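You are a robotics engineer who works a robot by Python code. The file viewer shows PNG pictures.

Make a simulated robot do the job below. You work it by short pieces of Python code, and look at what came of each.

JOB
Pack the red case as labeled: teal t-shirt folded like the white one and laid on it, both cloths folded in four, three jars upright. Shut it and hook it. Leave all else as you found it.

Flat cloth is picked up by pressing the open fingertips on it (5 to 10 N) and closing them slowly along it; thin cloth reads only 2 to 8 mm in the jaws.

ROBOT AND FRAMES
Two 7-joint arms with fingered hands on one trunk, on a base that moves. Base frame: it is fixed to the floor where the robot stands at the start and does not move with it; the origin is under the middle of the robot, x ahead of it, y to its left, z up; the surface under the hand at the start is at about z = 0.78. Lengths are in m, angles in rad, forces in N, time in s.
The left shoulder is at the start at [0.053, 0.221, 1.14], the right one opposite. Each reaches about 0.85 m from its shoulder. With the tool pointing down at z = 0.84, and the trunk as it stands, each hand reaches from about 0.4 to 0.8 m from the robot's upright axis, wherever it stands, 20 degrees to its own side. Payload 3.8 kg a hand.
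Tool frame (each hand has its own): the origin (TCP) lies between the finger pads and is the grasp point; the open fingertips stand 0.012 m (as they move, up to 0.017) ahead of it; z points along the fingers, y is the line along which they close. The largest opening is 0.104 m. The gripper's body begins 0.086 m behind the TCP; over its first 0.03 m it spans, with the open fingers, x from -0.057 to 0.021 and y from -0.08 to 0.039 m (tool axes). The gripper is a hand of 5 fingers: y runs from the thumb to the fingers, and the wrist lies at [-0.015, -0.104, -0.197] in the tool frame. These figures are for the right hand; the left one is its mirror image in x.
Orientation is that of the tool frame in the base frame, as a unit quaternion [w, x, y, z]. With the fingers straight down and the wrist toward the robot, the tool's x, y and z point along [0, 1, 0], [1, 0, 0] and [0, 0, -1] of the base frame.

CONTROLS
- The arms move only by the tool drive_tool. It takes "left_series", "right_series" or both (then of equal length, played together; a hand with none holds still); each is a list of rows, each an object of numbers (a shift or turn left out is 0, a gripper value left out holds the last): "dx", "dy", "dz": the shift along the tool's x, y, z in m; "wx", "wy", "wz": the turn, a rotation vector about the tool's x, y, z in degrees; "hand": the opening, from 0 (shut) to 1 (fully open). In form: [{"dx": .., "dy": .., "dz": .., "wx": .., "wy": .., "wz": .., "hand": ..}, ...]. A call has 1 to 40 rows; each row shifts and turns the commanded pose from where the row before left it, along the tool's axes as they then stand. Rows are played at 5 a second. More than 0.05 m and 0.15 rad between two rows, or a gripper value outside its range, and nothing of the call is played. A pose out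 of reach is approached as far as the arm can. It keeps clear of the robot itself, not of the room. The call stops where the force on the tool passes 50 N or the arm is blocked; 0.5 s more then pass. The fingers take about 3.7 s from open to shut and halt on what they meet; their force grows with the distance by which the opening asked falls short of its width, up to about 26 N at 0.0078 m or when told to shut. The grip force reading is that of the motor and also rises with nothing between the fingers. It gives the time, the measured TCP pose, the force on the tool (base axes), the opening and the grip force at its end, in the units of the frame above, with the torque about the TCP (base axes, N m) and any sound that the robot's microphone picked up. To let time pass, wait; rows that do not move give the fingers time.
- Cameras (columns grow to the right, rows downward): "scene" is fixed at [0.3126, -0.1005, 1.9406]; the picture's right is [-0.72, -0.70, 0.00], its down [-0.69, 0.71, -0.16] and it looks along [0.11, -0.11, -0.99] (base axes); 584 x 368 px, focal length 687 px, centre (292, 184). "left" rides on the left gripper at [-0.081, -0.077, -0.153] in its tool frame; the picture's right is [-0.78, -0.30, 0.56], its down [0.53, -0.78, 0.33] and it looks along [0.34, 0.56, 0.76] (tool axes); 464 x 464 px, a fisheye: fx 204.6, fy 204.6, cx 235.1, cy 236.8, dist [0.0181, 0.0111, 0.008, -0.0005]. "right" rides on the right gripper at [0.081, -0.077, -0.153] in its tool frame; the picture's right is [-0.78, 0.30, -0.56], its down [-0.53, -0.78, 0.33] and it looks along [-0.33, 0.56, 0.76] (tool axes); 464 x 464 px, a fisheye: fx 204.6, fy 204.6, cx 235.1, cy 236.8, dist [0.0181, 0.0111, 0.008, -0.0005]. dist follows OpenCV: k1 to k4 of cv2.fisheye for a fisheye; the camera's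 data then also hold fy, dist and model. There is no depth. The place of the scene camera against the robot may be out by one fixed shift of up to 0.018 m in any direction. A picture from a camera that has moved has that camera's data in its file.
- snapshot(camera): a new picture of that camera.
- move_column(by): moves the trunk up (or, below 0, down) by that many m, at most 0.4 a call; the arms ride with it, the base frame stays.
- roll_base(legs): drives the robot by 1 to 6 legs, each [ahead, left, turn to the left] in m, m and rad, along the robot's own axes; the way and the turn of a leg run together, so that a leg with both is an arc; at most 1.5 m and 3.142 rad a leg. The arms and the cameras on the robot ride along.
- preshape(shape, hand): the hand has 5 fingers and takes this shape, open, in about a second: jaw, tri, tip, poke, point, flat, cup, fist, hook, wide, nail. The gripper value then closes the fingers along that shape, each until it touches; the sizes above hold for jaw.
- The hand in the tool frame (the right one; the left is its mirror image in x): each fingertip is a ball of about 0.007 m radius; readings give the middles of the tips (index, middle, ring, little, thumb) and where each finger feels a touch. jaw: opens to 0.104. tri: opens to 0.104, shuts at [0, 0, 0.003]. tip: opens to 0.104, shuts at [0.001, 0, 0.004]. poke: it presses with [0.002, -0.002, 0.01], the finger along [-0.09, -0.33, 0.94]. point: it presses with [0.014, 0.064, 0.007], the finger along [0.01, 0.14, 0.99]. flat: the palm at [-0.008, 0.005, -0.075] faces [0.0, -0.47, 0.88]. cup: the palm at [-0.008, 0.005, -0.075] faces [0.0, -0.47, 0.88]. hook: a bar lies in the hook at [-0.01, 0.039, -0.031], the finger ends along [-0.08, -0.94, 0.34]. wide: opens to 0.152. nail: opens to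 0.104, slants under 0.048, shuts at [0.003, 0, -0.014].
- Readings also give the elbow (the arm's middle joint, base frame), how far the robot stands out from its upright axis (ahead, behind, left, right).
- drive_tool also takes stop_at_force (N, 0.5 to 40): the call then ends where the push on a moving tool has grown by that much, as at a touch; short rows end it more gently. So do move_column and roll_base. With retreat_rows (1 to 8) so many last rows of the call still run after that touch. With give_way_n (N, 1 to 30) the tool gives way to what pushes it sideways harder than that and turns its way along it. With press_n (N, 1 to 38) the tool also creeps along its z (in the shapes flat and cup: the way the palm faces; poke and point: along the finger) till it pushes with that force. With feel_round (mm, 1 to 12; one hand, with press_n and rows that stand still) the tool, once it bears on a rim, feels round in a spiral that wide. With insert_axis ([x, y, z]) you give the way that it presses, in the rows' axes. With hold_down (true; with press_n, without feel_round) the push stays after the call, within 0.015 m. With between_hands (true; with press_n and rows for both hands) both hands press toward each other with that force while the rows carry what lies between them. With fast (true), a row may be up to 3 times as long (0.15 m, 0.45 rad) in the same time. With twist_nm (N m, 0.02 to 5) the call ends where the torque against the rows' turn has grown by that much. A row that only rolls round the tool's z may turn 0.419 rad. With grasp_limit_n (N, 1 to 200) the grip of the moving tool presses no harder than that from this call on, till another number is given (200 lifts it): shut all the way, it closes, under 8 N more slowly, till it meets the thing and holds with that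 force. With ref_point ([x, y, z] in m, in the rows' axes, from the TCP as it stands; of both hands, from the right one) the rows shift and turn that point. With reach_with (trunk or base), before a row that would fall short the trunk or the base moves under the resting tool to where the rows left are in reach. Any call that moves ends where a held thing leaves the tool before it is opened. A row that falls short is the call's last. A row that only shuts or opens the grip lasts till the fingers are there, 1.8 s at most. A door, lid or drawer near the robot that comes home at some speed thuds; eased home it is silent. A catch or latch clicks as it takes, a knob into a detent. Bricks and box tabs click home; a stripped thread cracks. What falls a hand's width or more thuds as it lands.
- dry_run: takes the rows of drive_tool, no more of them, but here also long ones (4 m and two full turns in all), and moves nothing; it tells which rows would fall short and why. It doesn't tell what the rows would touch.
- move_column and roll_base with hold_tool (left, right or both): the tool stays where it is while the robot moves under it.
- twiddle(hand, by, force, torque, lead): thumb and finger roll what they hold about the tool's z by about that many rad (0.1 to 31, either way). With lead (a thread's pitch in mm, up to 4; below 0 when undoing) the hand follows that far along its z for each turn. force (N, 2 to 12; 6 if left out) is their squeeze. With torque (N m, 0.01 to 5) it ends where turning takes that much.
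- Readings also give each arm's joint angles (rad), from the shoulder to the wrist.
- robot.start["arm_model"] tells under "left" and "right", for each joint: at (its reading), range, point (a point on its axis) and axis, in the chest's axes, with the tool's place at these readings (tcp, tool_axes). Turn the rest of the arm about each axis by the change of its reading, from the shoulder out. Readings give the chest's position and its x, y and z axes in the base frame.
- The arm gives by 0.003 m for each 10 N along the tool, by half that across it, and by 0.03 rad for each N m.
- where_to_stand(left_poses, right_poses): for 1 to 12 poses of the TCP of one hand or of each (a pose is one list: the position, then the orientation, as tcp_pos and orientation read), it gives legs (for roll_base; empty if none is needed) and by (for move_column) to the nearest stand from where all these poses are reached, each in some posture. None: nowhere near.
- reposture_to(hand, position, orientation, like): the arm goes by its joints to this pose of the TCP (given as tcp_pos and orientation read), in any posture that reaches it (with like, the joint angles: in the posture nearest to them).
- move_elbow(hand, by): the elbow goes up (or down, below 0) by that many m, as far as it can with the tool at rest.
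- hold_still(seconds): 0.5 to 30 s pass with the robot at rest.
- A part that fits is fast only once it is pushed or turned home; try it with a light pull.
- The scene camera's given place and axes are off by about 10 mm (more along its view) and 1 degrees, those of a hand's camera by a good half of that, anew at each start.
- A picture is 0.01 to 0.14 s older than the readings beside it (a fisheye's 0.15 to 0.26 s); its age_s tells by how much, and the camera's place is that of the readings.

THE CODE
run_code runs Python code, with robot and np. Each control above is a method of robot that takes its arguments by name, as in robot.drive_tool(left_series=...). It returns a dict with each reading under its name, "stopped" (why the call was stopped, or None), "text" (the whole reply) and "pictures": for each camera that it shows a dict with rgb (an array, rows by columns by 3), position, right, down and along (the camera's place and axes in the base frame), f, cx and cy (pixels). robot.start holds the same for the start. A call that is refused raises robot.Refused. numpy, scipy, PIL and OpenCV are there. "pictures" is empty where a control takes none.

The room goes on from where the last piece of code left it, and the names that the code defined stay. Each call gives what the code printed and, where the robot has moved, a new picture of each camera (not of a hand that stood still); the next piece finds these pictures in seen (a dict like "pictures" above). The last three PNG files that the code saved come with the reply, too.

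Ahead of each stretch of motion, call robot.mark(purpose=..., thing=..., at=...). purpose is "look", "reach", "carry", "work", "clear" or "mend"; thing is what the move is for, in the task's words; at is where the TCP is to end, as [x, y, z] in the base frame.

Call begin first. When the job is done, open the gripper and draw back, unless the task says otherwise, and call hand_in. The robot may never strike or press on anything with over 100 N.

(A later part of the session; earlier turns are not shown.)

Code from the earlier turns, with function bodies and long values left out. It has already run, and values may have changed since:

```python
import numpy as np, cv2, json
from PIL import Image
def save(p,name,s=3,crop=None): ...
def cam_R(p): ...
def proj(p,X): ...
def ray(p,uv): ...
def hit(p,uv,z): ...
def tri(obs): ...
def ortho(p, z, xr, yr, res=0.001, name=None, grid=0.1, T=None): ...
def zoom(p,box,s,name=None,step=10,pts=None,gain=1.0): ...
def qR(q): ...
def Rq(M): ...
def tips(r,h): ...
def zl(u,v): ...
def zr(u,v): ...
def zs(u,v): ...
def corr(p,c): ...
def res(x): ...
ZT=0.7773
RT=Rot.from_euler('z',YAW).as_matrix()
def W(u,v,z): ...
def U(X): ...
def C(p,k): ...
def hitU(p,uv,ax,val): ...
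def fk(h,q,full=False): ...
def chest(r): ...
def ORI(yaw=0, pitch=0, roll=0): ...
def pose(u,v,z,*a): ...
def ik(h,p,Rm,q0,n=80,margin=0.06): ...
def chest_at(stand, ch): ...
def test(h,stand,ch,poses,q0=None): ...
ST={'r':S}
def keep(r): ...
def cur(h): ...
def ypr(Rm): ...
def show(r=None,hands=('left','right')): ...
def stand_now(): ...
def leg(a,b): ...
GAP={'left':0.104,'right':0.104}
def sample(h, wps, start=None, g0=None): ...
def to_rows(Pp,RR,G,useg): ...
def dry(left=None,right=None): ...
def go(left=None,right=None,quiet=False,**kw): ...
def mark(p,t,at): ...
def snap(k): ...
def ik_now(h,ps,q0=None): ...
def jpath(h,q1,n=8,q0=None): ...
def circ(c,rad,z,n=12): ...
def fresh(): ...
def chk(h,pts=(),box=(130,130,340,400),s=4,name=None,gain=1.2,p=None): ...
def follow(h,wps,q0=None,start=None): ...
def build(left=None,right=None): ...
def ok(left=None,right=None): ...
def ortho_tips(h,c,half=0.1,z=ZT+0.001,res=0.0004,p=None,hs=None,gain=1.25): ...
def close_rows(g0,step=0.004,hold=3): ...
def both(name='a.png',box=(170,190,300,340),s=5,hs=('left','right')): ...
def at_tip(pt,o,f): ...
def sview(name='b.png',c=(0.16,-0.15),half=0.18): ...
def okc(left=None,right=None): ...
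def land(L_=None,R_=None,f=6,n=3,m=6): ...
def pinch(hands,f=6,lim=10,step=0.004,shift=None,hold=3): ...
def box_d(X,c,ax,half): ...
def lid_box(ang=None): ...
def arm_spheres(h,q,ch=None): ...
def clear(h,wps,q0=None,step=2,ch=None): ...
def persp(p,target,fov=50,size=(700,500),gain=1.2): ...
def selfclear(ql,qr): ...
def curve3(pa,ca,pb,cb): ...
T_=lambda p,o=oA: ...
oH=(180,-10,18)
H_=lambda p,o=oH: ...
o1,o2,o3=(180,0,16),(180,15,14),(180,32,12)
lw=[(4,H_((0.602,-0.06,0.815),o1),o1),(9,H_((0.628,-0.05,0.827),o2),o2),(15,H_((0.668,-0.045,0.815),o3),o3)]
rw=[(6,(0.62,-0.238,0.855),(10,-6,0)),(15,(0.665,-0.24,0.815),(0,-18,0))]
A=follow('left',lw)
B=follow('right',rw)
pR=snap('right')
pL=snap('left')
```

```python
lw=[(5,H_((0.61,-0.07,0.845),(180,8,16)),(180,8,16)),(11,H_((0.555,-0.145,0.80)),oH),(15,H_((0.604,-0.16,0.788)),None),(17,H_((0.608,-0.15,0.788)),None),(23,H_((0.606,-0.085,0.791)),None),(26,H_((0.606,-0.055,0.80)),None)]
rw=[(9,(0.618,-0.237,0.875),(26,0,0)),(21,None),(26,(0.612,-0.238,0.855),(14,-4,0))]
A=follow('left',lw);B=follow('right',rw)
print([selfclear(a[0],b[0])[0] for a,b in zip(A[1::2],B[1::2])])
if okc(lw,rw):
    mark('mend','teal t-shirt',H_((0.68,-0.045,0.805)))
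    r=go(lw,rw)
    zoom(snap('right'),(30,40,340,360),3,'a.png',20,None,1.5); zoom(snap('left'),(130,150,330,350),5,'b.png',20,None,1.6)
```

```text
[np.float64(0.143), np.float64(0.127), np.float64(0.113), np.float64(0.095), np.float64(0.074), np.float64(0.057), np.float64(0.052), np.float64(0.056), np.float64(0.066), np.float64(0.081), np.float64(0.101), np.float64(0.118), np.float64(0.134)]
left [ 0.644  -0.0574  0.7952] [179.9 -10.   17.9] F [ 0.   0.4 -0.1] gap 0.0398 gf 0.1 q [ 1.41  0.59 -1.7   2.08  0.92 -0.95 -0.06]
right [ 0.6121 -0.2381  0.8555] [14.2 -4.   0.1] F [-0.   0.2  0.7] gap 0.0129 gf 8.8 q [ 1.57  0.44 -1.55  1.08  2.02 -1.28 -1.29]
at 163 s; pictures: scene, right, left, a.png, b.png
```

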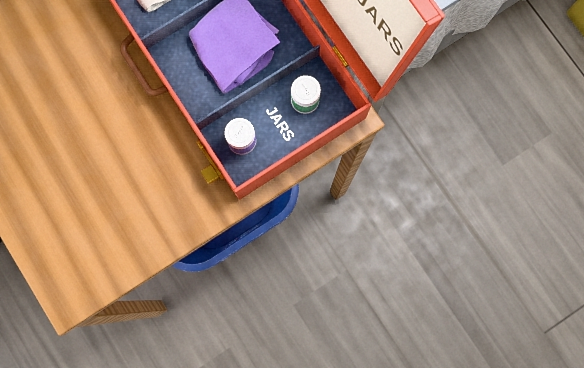

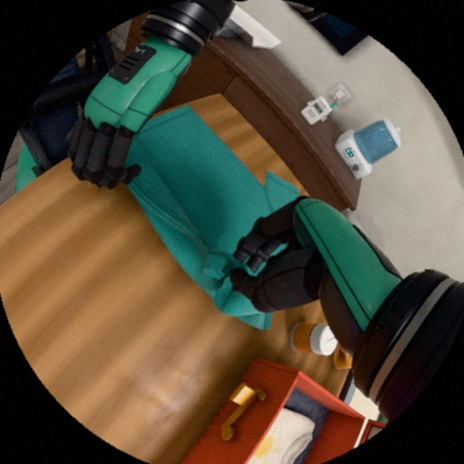

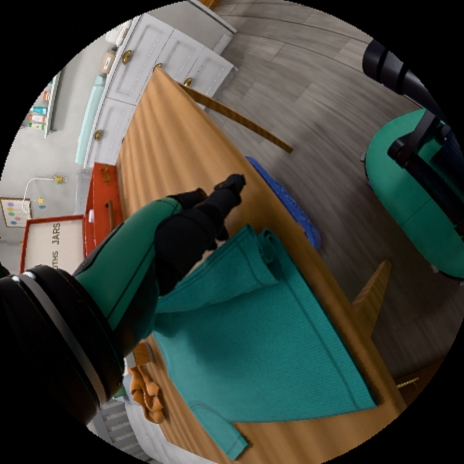

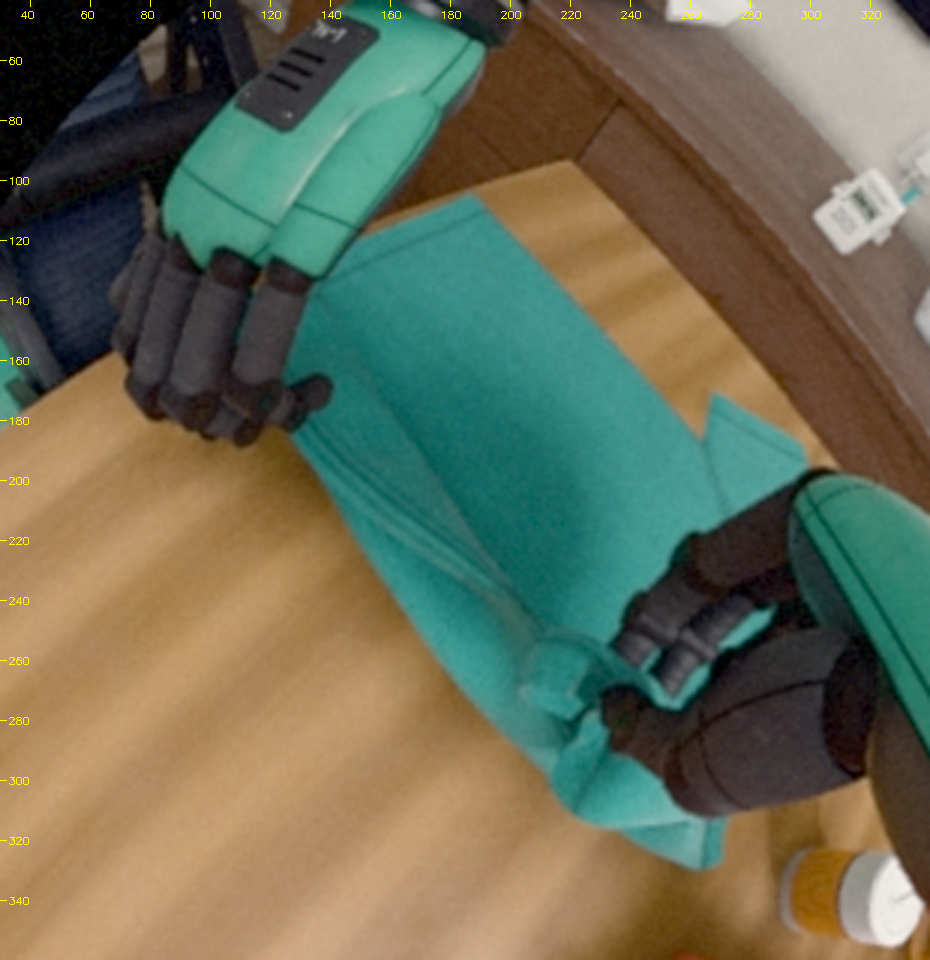

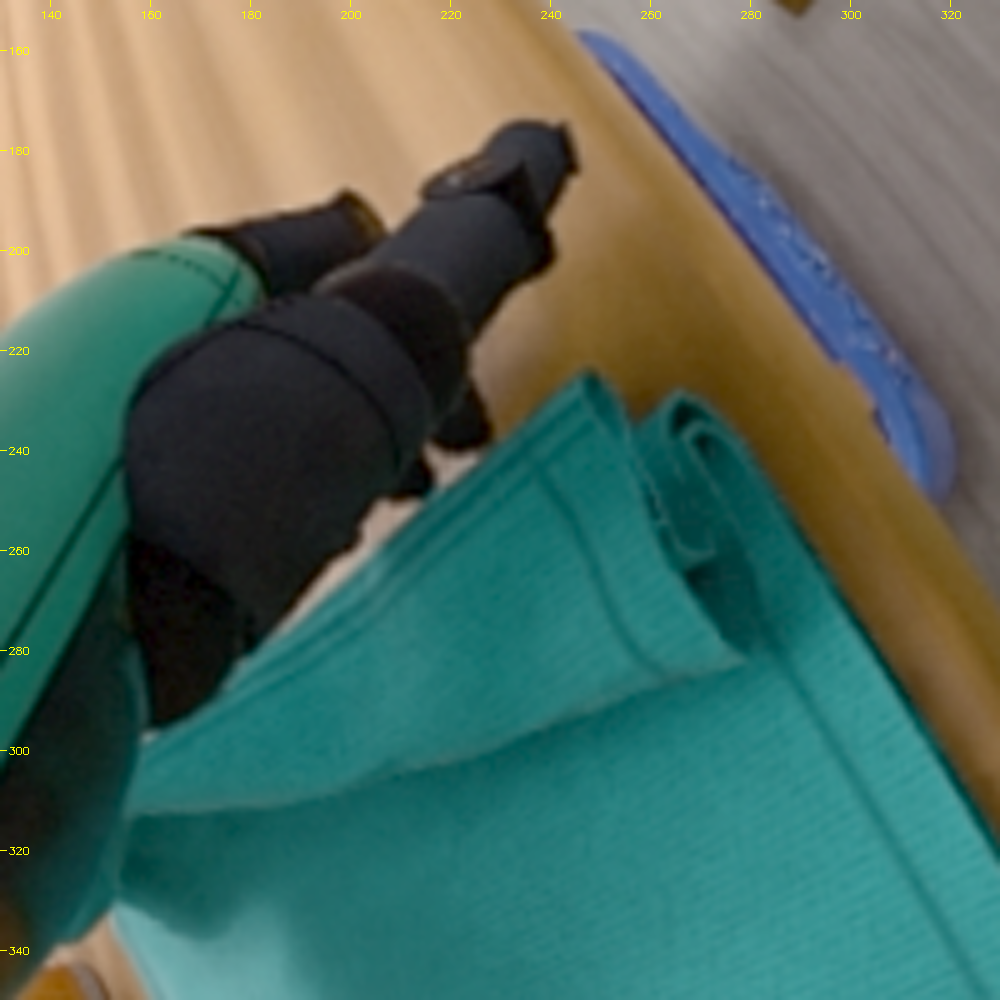

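```python
fresh()
pR=snap('right'); pL=snap('left')
Image.fromarray(np.hstack([ortho_tips('right',(0.66,-0.13),0.14,z=ZT+0.02,p=pR,res=0.0004,gain=1.6,hs=['left']),ortho_tips('left',(0.66,-0.13),0.14,z=ZT+0.02,p=pL,res=0.0004,gain=1.6,hs=['left'])])).save('a.png')
print('loop',U(hit(pL,(266,228),ZT+0.006)),'corner',[U(hit(pL,(247,224),ZT+h)).round(3) for h in(0.015,0.025,0.035)],'crease',[U(hit(pL,(279,281),ZT+h)).round(3) for h in(0.01,0.02)])
print(U(pL['position']))
```

```text
loop [ 0.6257 -0.0135  0.7833] corner [array([ 0.614, -0.022,  0.792]), array([ 0.621, -0.016,  0.802]), array([ 0.627, -0.01 ,  0.812])] crease [array([ 0.67 , -0.027,  0.787]), array([ 0.673, -0.02 ,  0.797])]
[0.7003 0.0631 0.9255]
at 163 s; pictures: a.png
```

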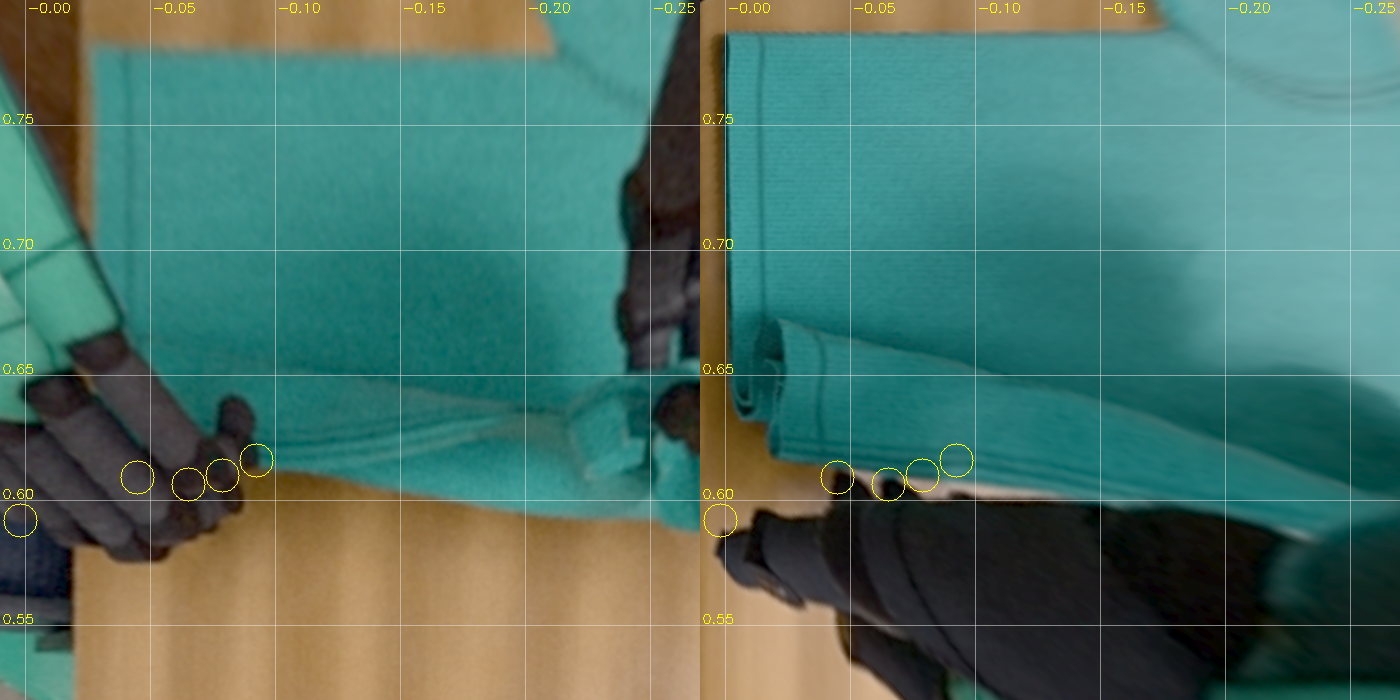

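```python
lw=[(5,H_((0.585,-0.04,0.85)),None),(12,H_((0.56,-0.03,0.85)),None)]
rw=[(3,None),(12,(0.535,-0.243,0.86),(8,6,0))]
A=follow('left',lw);B=follow('right',rw)
print([selfclear(a[0],b[0])[0] for a,b in zip(A[1::2],B[1::2])])
if okc(lw,rw):
    mark('mend','teal t-shirt',rw[-1][1])
    r=go(lw,rw)
    pR=snap('right'); pL=snap('left')
    Image.fromarray(np.hstack([ortho_tips('right',(0.65,-0.18),0.2,z=ZT+0.004,p=pR,res=0.0006,gain=1.6,hs=['left']),ortho_tips('left',(0.65,-0.18),0.2,z=ZT+0.004,p=pL,res=0.0006,gain=1.6,hs=['left'])])).save('a.png')
```

```text
[np.float64(0.138), np.float64(0.136), np.float64(0.133), np.float64(0.146), np.float64(0.161), np.float64(0.171)]
left [ 0.5989 -0.0336  0.8455] [179.8  -9.9  17.8] F [ 0.   0.3 -0.4] gap 0.0398 gf 0.1 q [ 1.47  0.45 -1.62  2.1   0.96 -1.1   0.05]
right [ 0.5349 -0.2433  0.8596] [ 8.   5.6 -0. ] F [0.2 0.1 0.4] gap 0.0129 gf 8.6 q [ 1.47  0.64 -1.42  1.09  2.13 -1.31 -1.42]
at 166 s; pictures: scene, right, left, a.png
```

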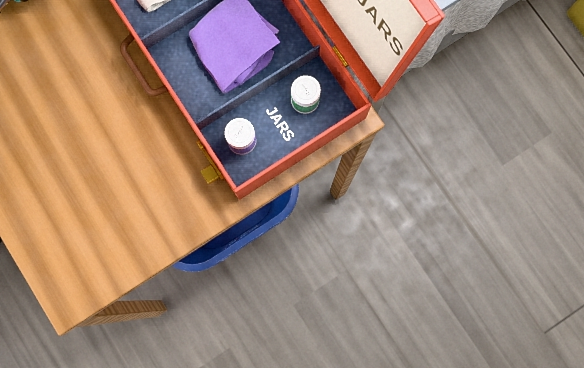

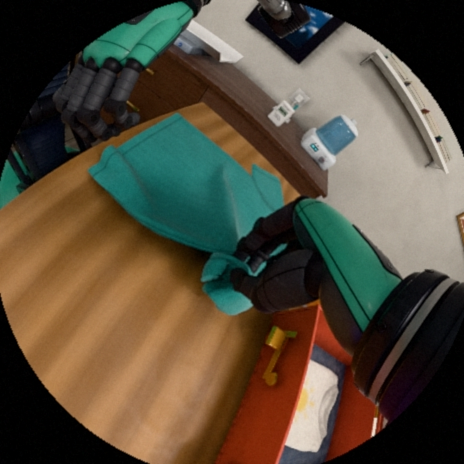

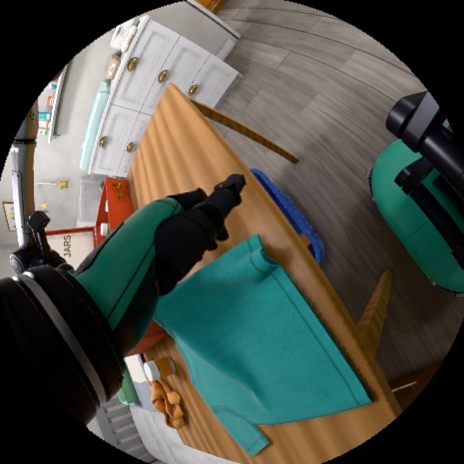

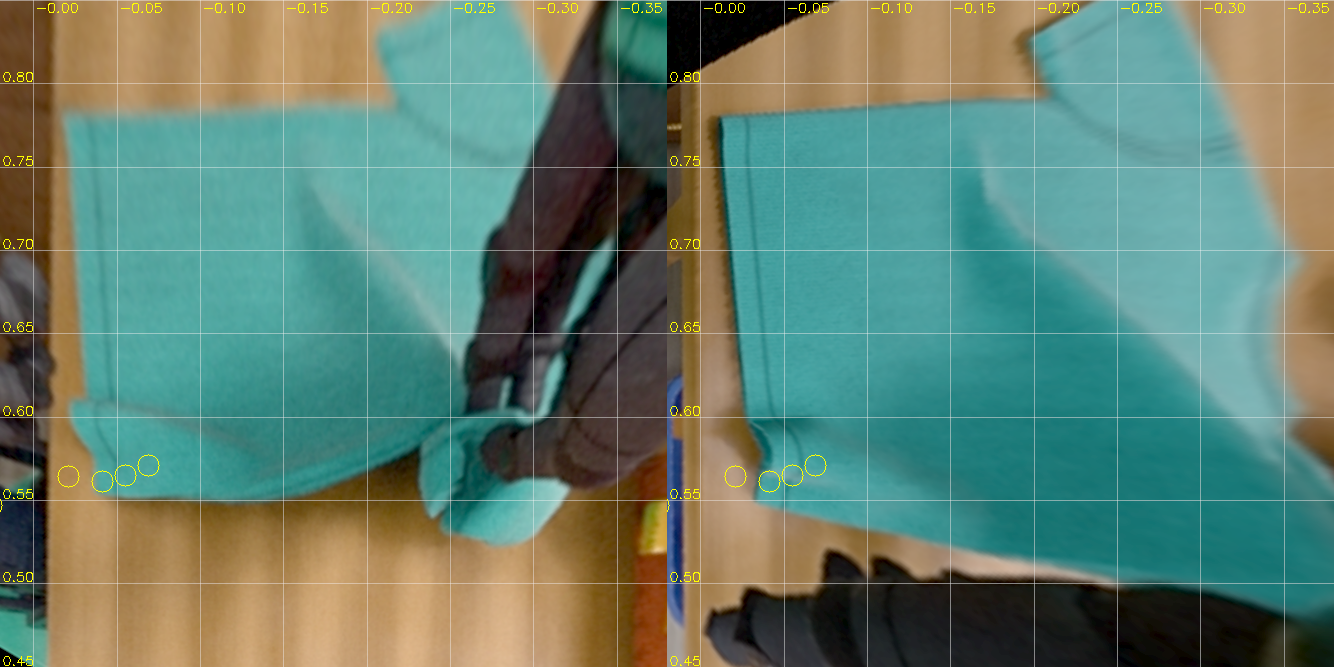

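```python
fresh()
_as=arm_spheres
def arm_spheres(h,q,ch=None,g=None):
    X,r_,n_=_as(h,q,ch); c,Rc_=ch or chest(ST['r']); p,Rm=fk(h,q); p=U(c+Rc_@p); Rt=RT.T@Rc_@Rm; sx=1 if h=='right' else -1
    g=GAP[h] if g is None else g; yt=0.007+g/2; E=[]
    for xf in(0.008,-0.012,-0.03,-0.046):
        for y,z in((yt,0.002),(yt+0.015,-0.02),(yt*0.6+0.035,-0.045),(0.028,-0.08)): E.append((sx*xf,y,z))
    for y,z in((-yt,0.002),(-yt-0.015,-0.025),(-yt*0.5-0.03,-0.05),(-0.05,-0.085)): E.append((0,y,z))
    E=p+np.array(E)@Rt.T
    return np.vstack([X,E]),np.r_[r_,[0.011]*len(E)],n_+['finger']*len(E)
GAP['left']=0.05
fJ=(-0.006,0.032,0.004); oJ=(180,-35,12)
J_=lambda p,o=oJ: at_tip(p,o,fJ)
lw=[(7,J_((0.515,-0.135,0.80)),oJ,0.05),(9,J_((0.53,-0.148,0.786)),None),(13,J_((0.575,-0.148,0.7855)),None),(21,J_((0.572,-0.052,0.788)),None)]
rw=[(6,(0.578,-0.247,0.888),(25,0,0)),(21,None)]
A=follow('left',lw);B=follow('right',rw)
print([selfclear(a[0],b[0]) for a,b in zip(A[1::2],B[1::2])]); print(okc(lw,rw))
```

```text
[(np.float64(0.131), 'finger', 'finger'), (np.float64(0.105), 'finger', 'finger'), (np.float64(0.059), 'wrist', 'fore'), (np.float64(0.019), 'wrist', 'fore'), (np.float64(0.03), 'wrist', 'cam'), (np.float64(0.042), 'palm', 'finger'), (np.float64(0.036), 'palm', 'finger'), (np.float64(0.05), 'palm', 'finger'), (np.float64(0.081), 'palm', 'finger'), (np.float64(0.097), 'wrist', 'fore'), (np.float64(0.095), 'wrist', 'elbow')]
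True
at 166 s; pictures: scene
```

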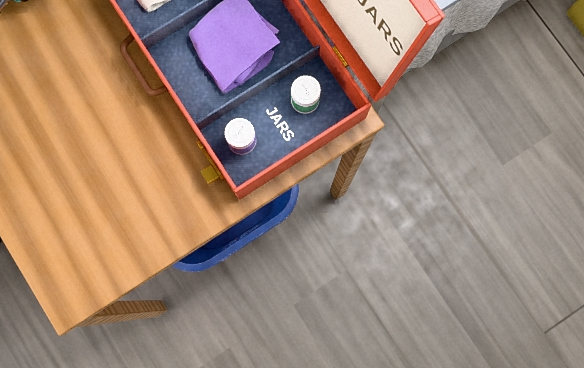

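```python
r=keep(robot.preshape(shape='jaw',hand='left')); GAP['left']=0.104
oJ=(180,-32,12)
lw=[(8,J_((0.518,-0.13,0.805),(180,-26,14)),(180,-26,14),0.06),(11,J_((0.535,-0.148,0.786)),oJ,0.05)]
rw=[(6,(0.578,-0.247,0.888),(25,0,0)),(11,None)]
mark('reach','teal t-shirt',J_((0.572,-0.052,0.788)))
r=go(lw,rw)
def two(gain=1.6,bl=(130,150,340,360),br=(20,90,300,370)):
    pR=snap('right'); pL=snap('left')
    Image.fromarray(np.hstack([zoom(pR,br,700/(br[3]-br[1]),None,20,None,gain),zoom(pL,bl,700/(bl[3]-bl[1]),None,20,None,gain)])).save('a.png'); return pL,pR
pL,pR=two()
Image.fromarray(np.hstack([ortho_tips('right',(0.63,-0.14),0.16,z=ZT+0.004,p=pR,res=0.0005,gain=1.6,hs=['left']),ortho_tips('left',(0.63,-0.14),0.16,z=ZT+0.004,p=pL,res=0.0005,gain=1.6,hs=['left'])])).save('b.png')
```

```text
left [ 0.558  -0.1528  0.8083] [179.9 -32.1  12.2] F [-0.4 -0.2  0.5] gap 0.0482 gf 0.0 q [ 1.52 -0.08 -1.65  1.19  1.26 -1.3  -0.38]
right [ 0.5779 -0.2465  0.8881] [25.   0.1  0.1] F [0.6 0.7 0.3] gap 0.0129 gf 8.0 q [ 1.59  0.41 -1.48  0.89  2.1  -1.51 -1.57]
at 170 s; pictures: scene, right, left, a.png, b.png
```

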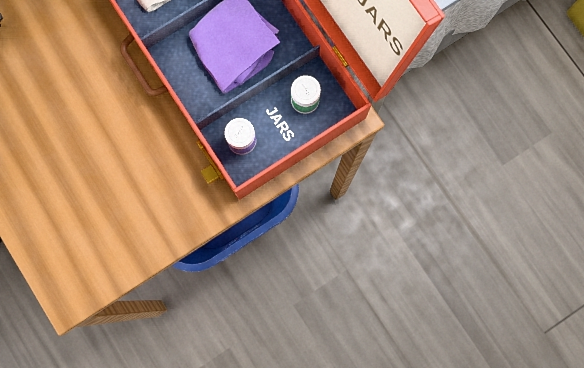

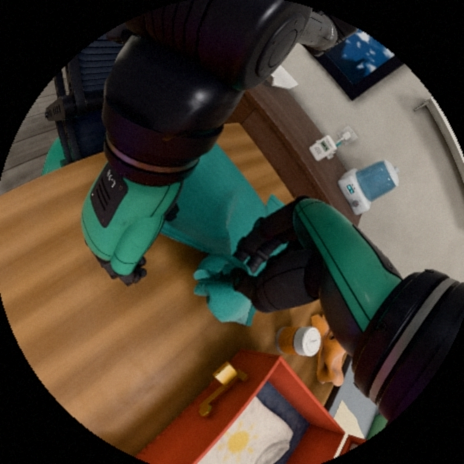

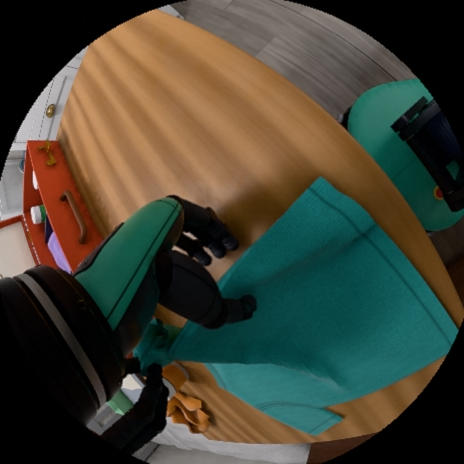

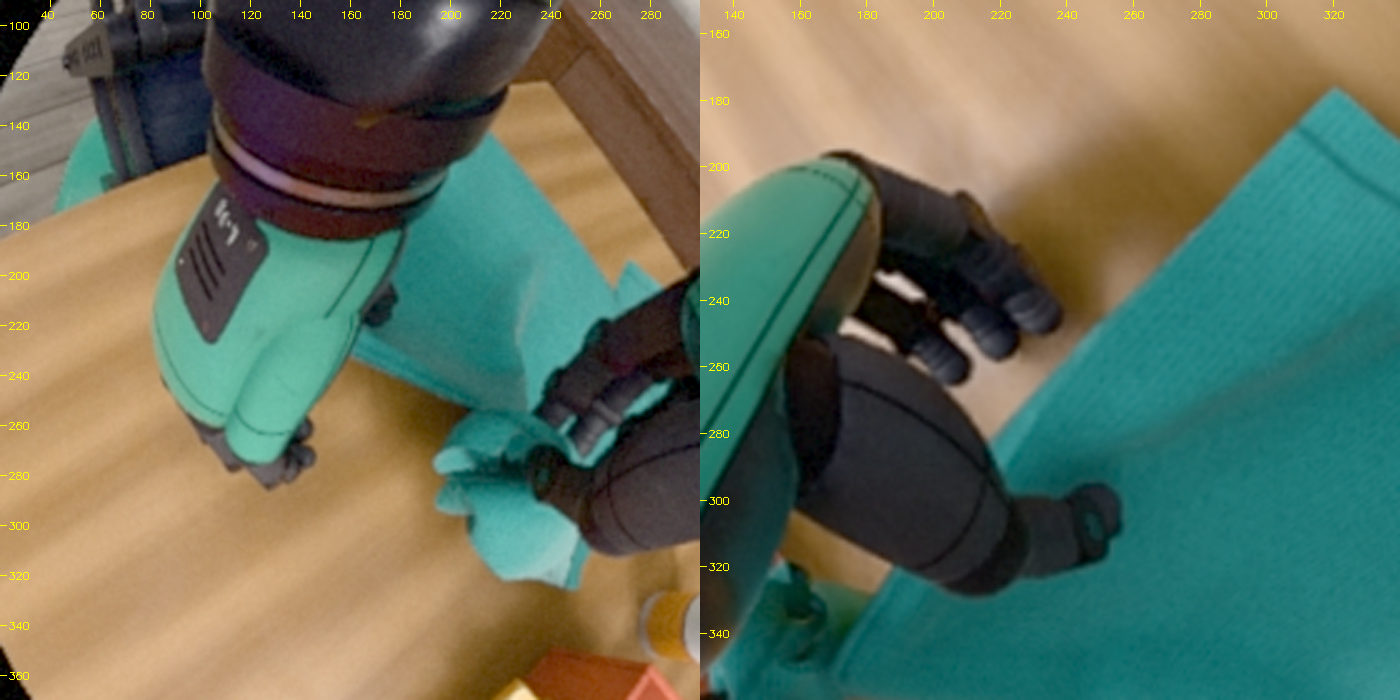

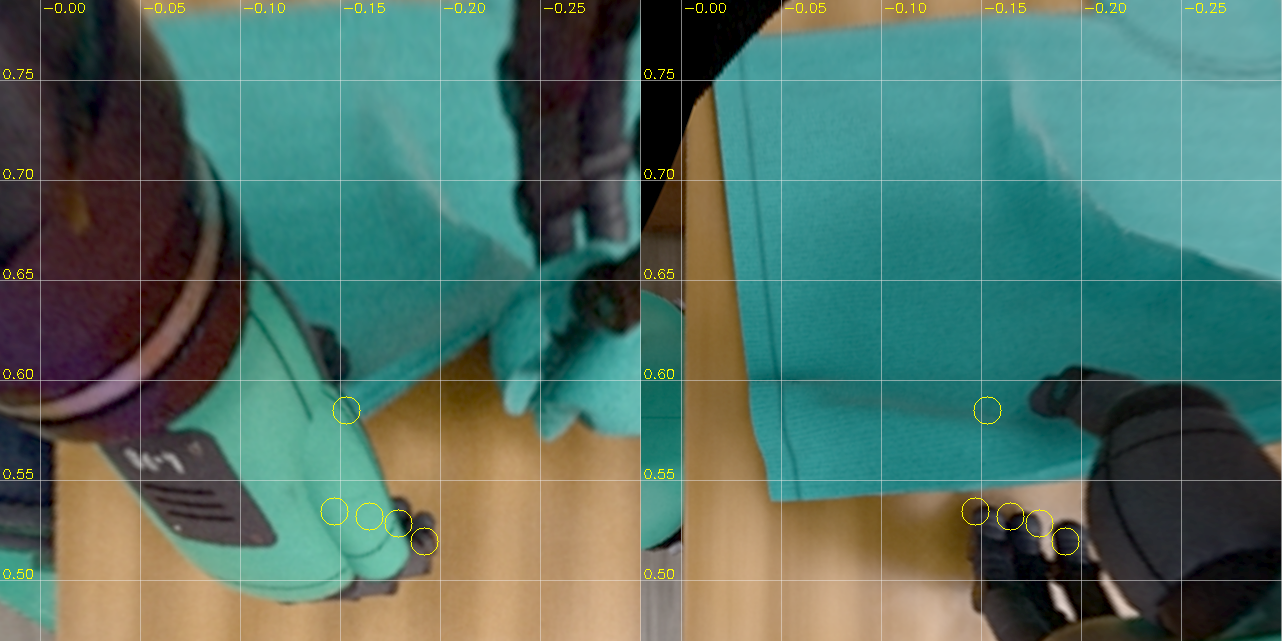

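```python
fresh()
lw=[(4,J_((0.574,-0.147,0.785)),None,0.056),(12,J_((0.566,-0.075,0.786)),None,0.05),(14,J_((0.565,-0.064,0.788)),None,0.05)]
r=go(lw,None)
pL,pR=two()
```

```text
left [ 0.5885 -0.0688  0.8102] [179.9 -31.9  12.2] F [-0.3  0.1  0.2] gap 0.0504 gf 0.1 q [ 1.5   0.1  -1.66  1.64  1.17 -1.38 -0.1 ]
at 173 s; pictures: scene, left, a.png
```

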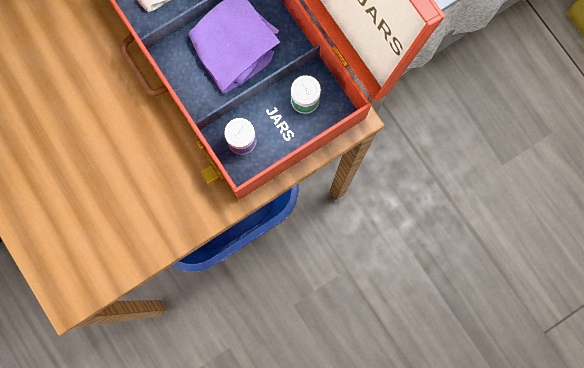

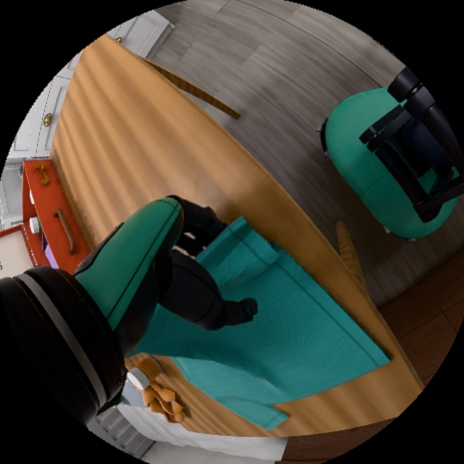

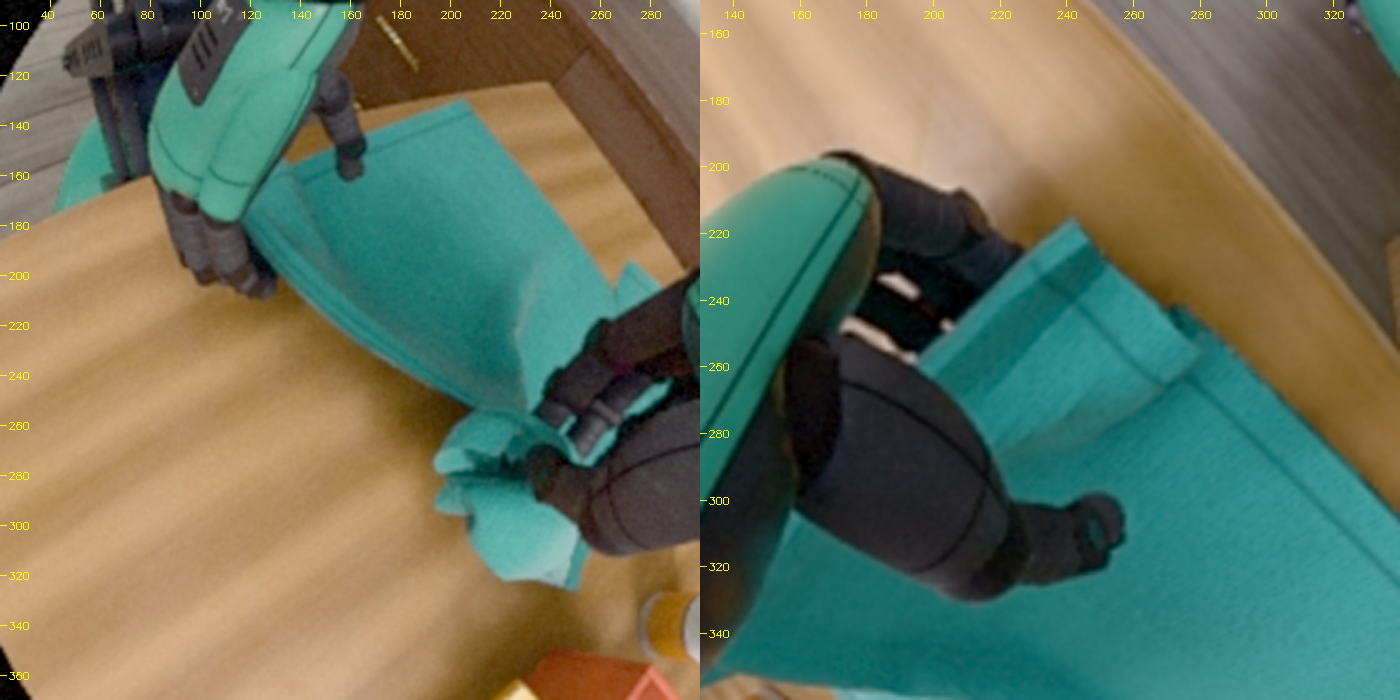

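```python
fresh()
f0=(-0.006,0.009,0.004)
lw=[(3,J_((0.569,-0.064,0.797)),None,0.046),(12,at_tip((0.569,-0.064,0.802),oJ,f0),None,0.006),(13,None,None,0.0),(15,None,None,0.0)]
mark('work','teal t-shirt',lw[1][1])
r=go(lw,None,grasp_limit_n=6); print(r['left_fingertips'])
pL,pR=two()
```

```text
left [ 0.5732 -0.0691  0.8114] [179.9 -31.9  12.2] F [-0.4  0.4  0.6] gap 0.0073 gf 5.9 q [ 1.5   0.05 -1.67  1.58  1.18 -1.37 -0.1 ]
[[-0.006, 0.0066, 0.0032], [0.0117, 0.0091, 0.0029], [0.0268, 0.0048, -0.0003], [0.0423, 0.007, -0.0115], [-0.0004, -0.0059, 0.0007]]
at 177 s; pictures: scene, left, a.png
```

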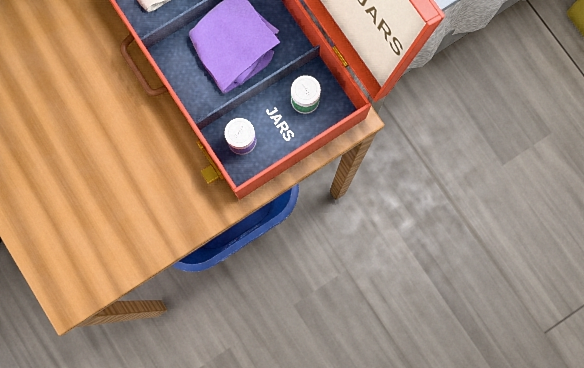

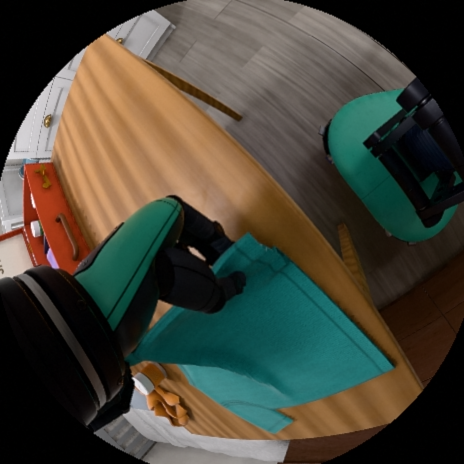

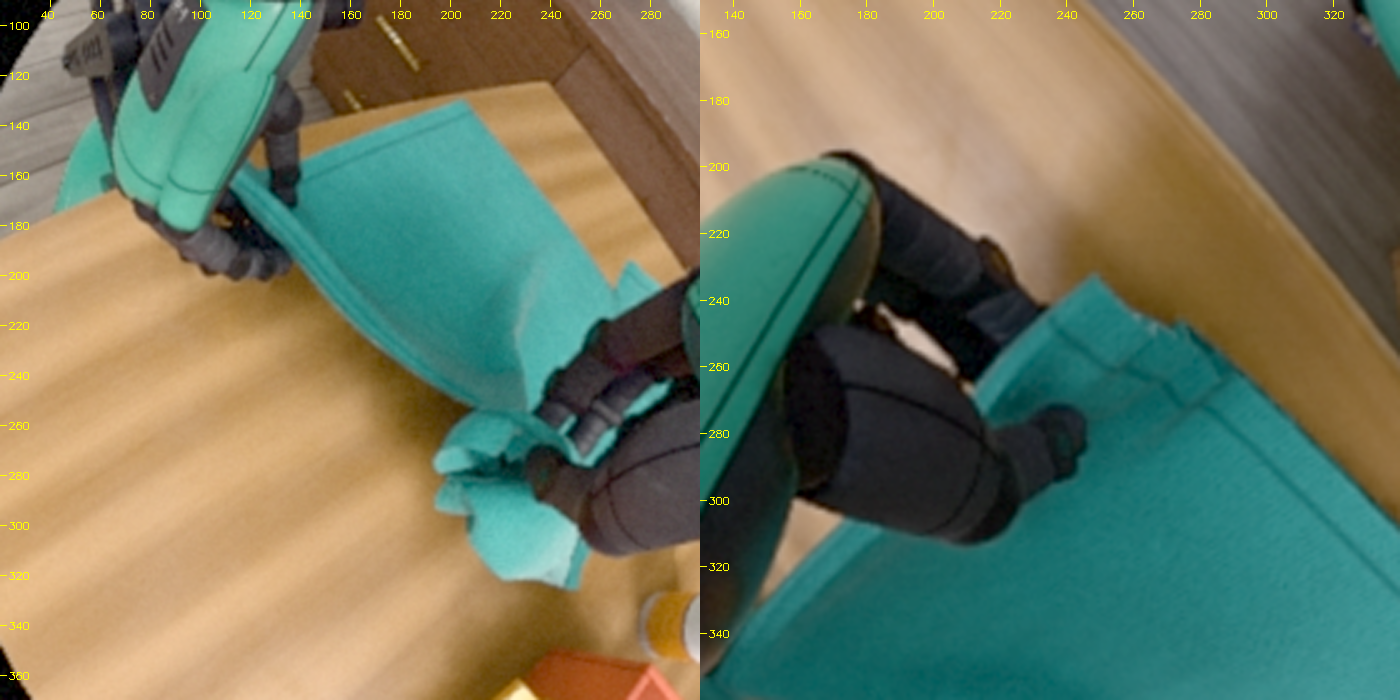

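```python
fresh()
GAP['left']=0.0
lw=[(5,(0.555,-0.063,0.815),(183,-18,9)),(11,(0.577,-0.06,0.823),(184,8,6)),(18,(0.612,-0.058,0.805),(184,35,4))]
rw=[(5,(0.565,-0.249,0.853),(12,0,0)),(11,(0.598,-0.25,0.842),(6,-8,0)),(18,(0.645,-0.25,0.813),(4,-20,0))]
if okc(lw,rw):
    mark('work','teal t-shirt',lw[-1][1])
    r=go(lw,rw)
    pL,pR=two()
    Image.fromarray(ortho_tips('right',(0.66,-0.17),0.2,z=ZT+0.008,p=pR,res=0.0005,gain=1.6,hs=['left','right'])).save('b.png')
```

```text
left [ 0.6118 -0.0578  0.8053] [-175.7   35.     4.2] F [ 1.   0.6 -1.6] gap 0.0067 gf 6.4 q [ 0.87  0.8  -1.31  1.92  1.96 -0.36 -1.2 ]
right [ 0.6447 -0.2501  0.8136] [  4.1 -20.   -0.2] F [0.1 0.5 0.3] gap 0.0129 gf 7.9 q [ 1.59  0.23 -1.69  0.97  1.79 -1.2  -0.97]
at 182 s; pictures: scene, right, left, a.png, b.png
```

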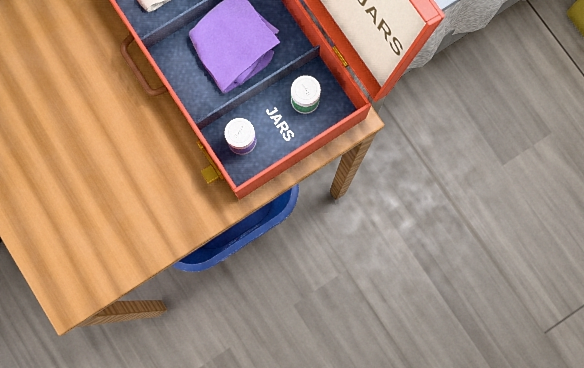

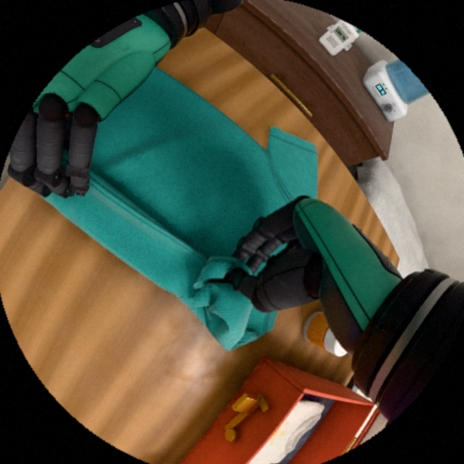

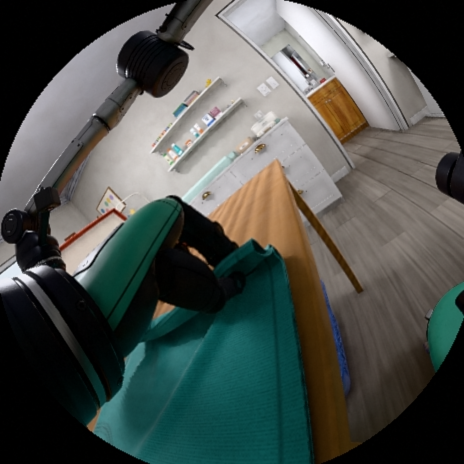

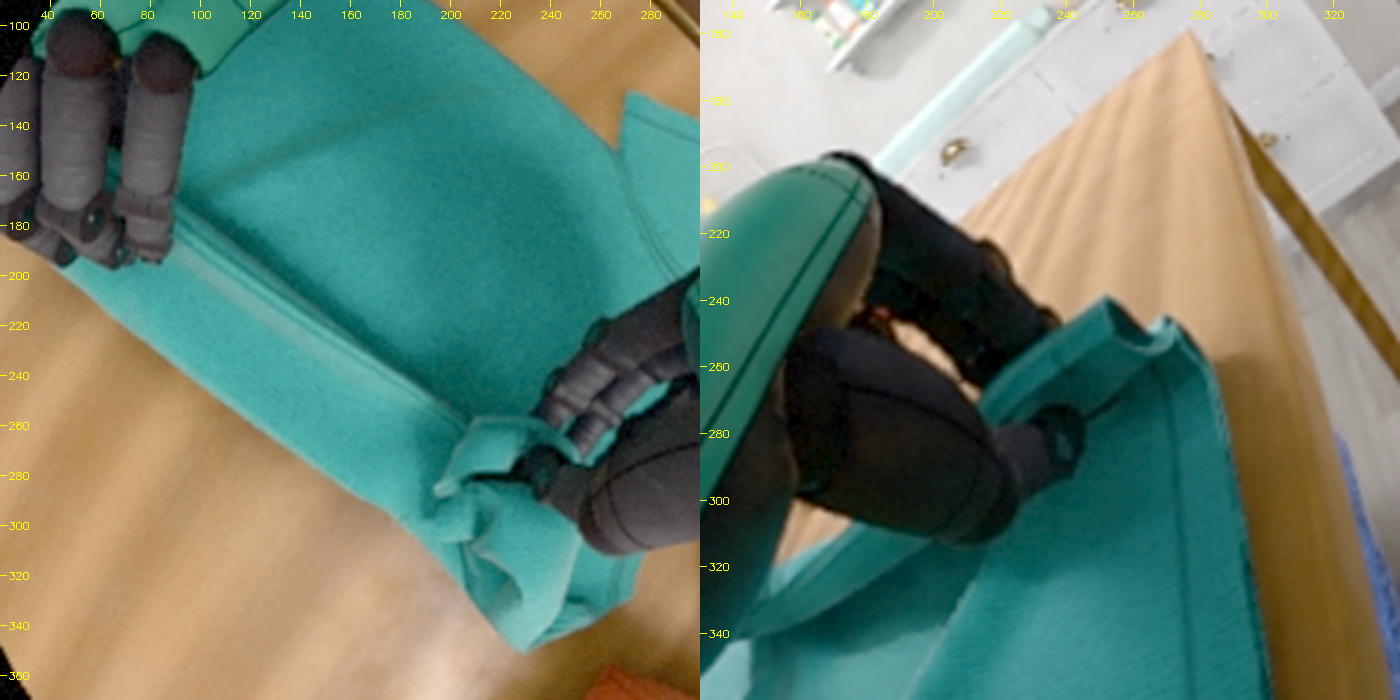

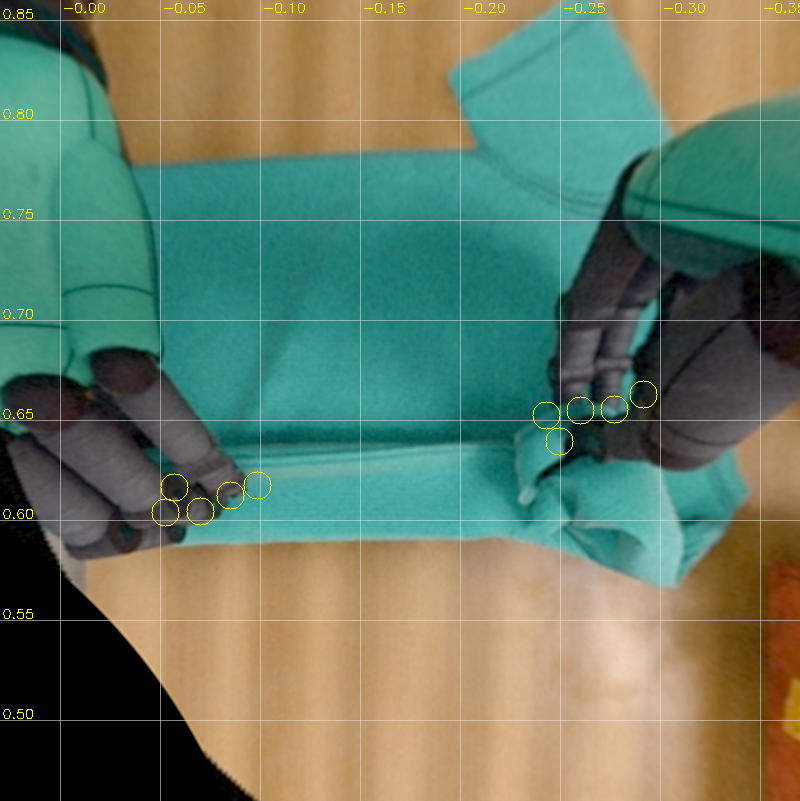

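```python
fresh()
GAP['left']=0.005
pl=U(cur('left')[0])
lw=[(1,None,None,0.005),(4,pl+[-0.003,0,0.004],None,0.02),(5,None),(10,pl+[0.045,0,0.018],None,0.022),(18,(0.76,-0.12,0.90),(182,5,0),0.04)]
rw=[(4,(0.647,-0.25,0.825),(14,-14,0)),(12,(0.655,-0.252,0.818),(48,-10,0)),(18,None)]
if okc(lw,rw):
    mark('work','teal t-shirt',rw[1][1])
    r=go(lw,rw)
    pL,pR=two(bl=(100,60,400,360))
    Image.fromarray(np.hstack([ortho_tips('right',(0.66,-0.19),0.2,z=ZT+0.008,p=pR,res=0.0006,gain=1.6),ortho_tips('left',(0.66,-0.19),0.2,z=ZT+0.008,p=pL,res=0.0006,gain=1.5,hs=['right'])])).save('b.png')
```

```text
left [ 0.7598 -0.1202  0.8997] [-178.3    5.2   -0. ] F [ 0.4  0.7 -0.8] gap 0.0398 gf 0.0 q [ 1.36  0.97 -1.3   1.9   1.86 -1.03 -0.76]
right [ 0.6557 -0.2519  0.8182] [ 47.7 -10.    0.1] F [0.5 0.7 0.2] gap 0.0129 gf 7.7 q [ 1.54 -0.12 -1.57  0.29  1.93 -1.61 -2.02]
at 186 s; pictures: scene, right, left, a.png, b.png
```

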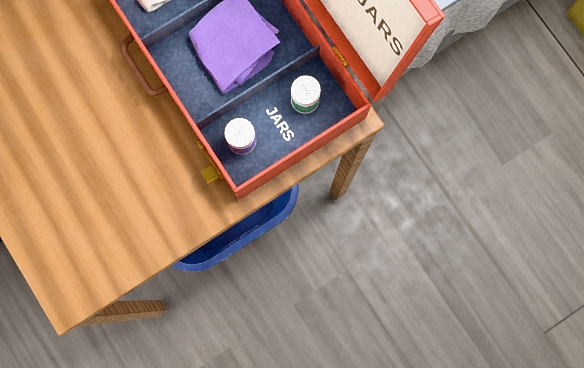

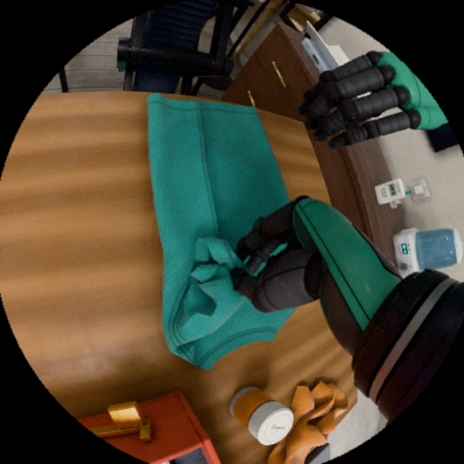

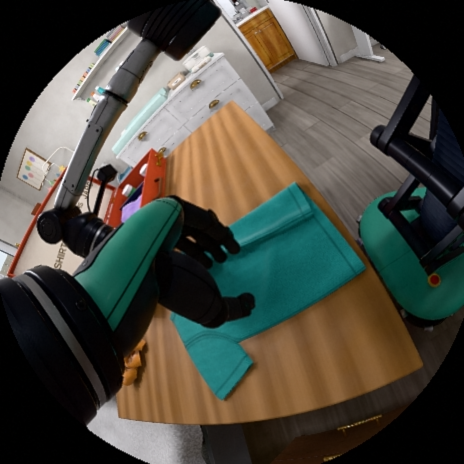

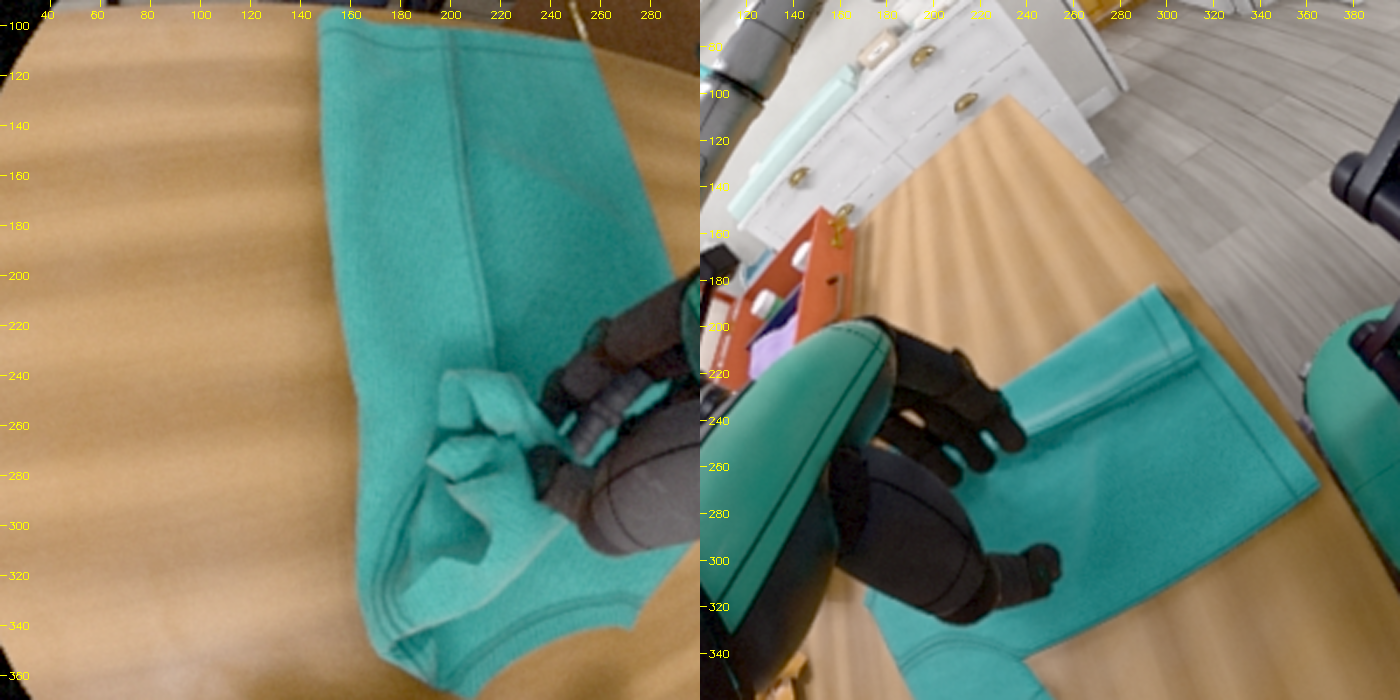

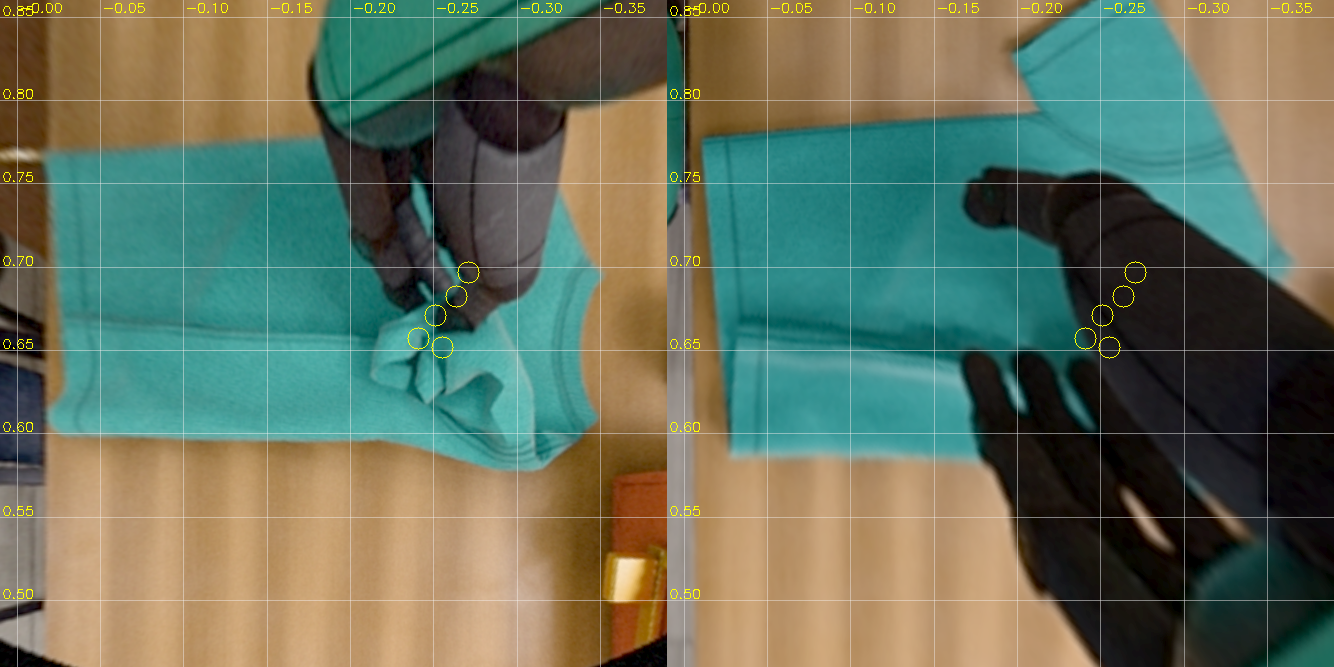

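```python
fresh()
pr=U(cur('right')[0]); GAP['right']=0.008
rw=[(1,None,None,0.008),(6,pr+[0.01,0.008,0.002],None,0.034),(7,None),(10,pr+[0.014,0.012,0.04],(38,-8,0),0.04),(18,(0.57,-0.20,0.885),(0,0,0),0.04)]
mark('clear','teal t-shirt',rw[-1][1])
r=go(None,rw)
pL,pR=two(bl=(100,60,400,360),br=(100,100,340,340))
Image.fromarray(np.hstack([ortho_tips('right',(0.66,-0.19),0.2,z=ZT+0.008,p=pR,res=0.0006,gain=1.6),ortho_tips('left',(0.66,-0.19),0.2,z=ZT+0.008,p=pL,res=0.0006,gain=1.5,hs=['right'])])).save('b.png')
```

```text
right [ 0.5695 -0.1999  0.8845] [ 0.2  0.1 -0.1] F [0.3 0.2 0.6] gap 0.0386 gf 0.1 q [ 1.55  0.78 -1.5   1.49  1.99 -1.12 -1.  ]
at 190 s; pictures: scene, right, a.png, b.png
```

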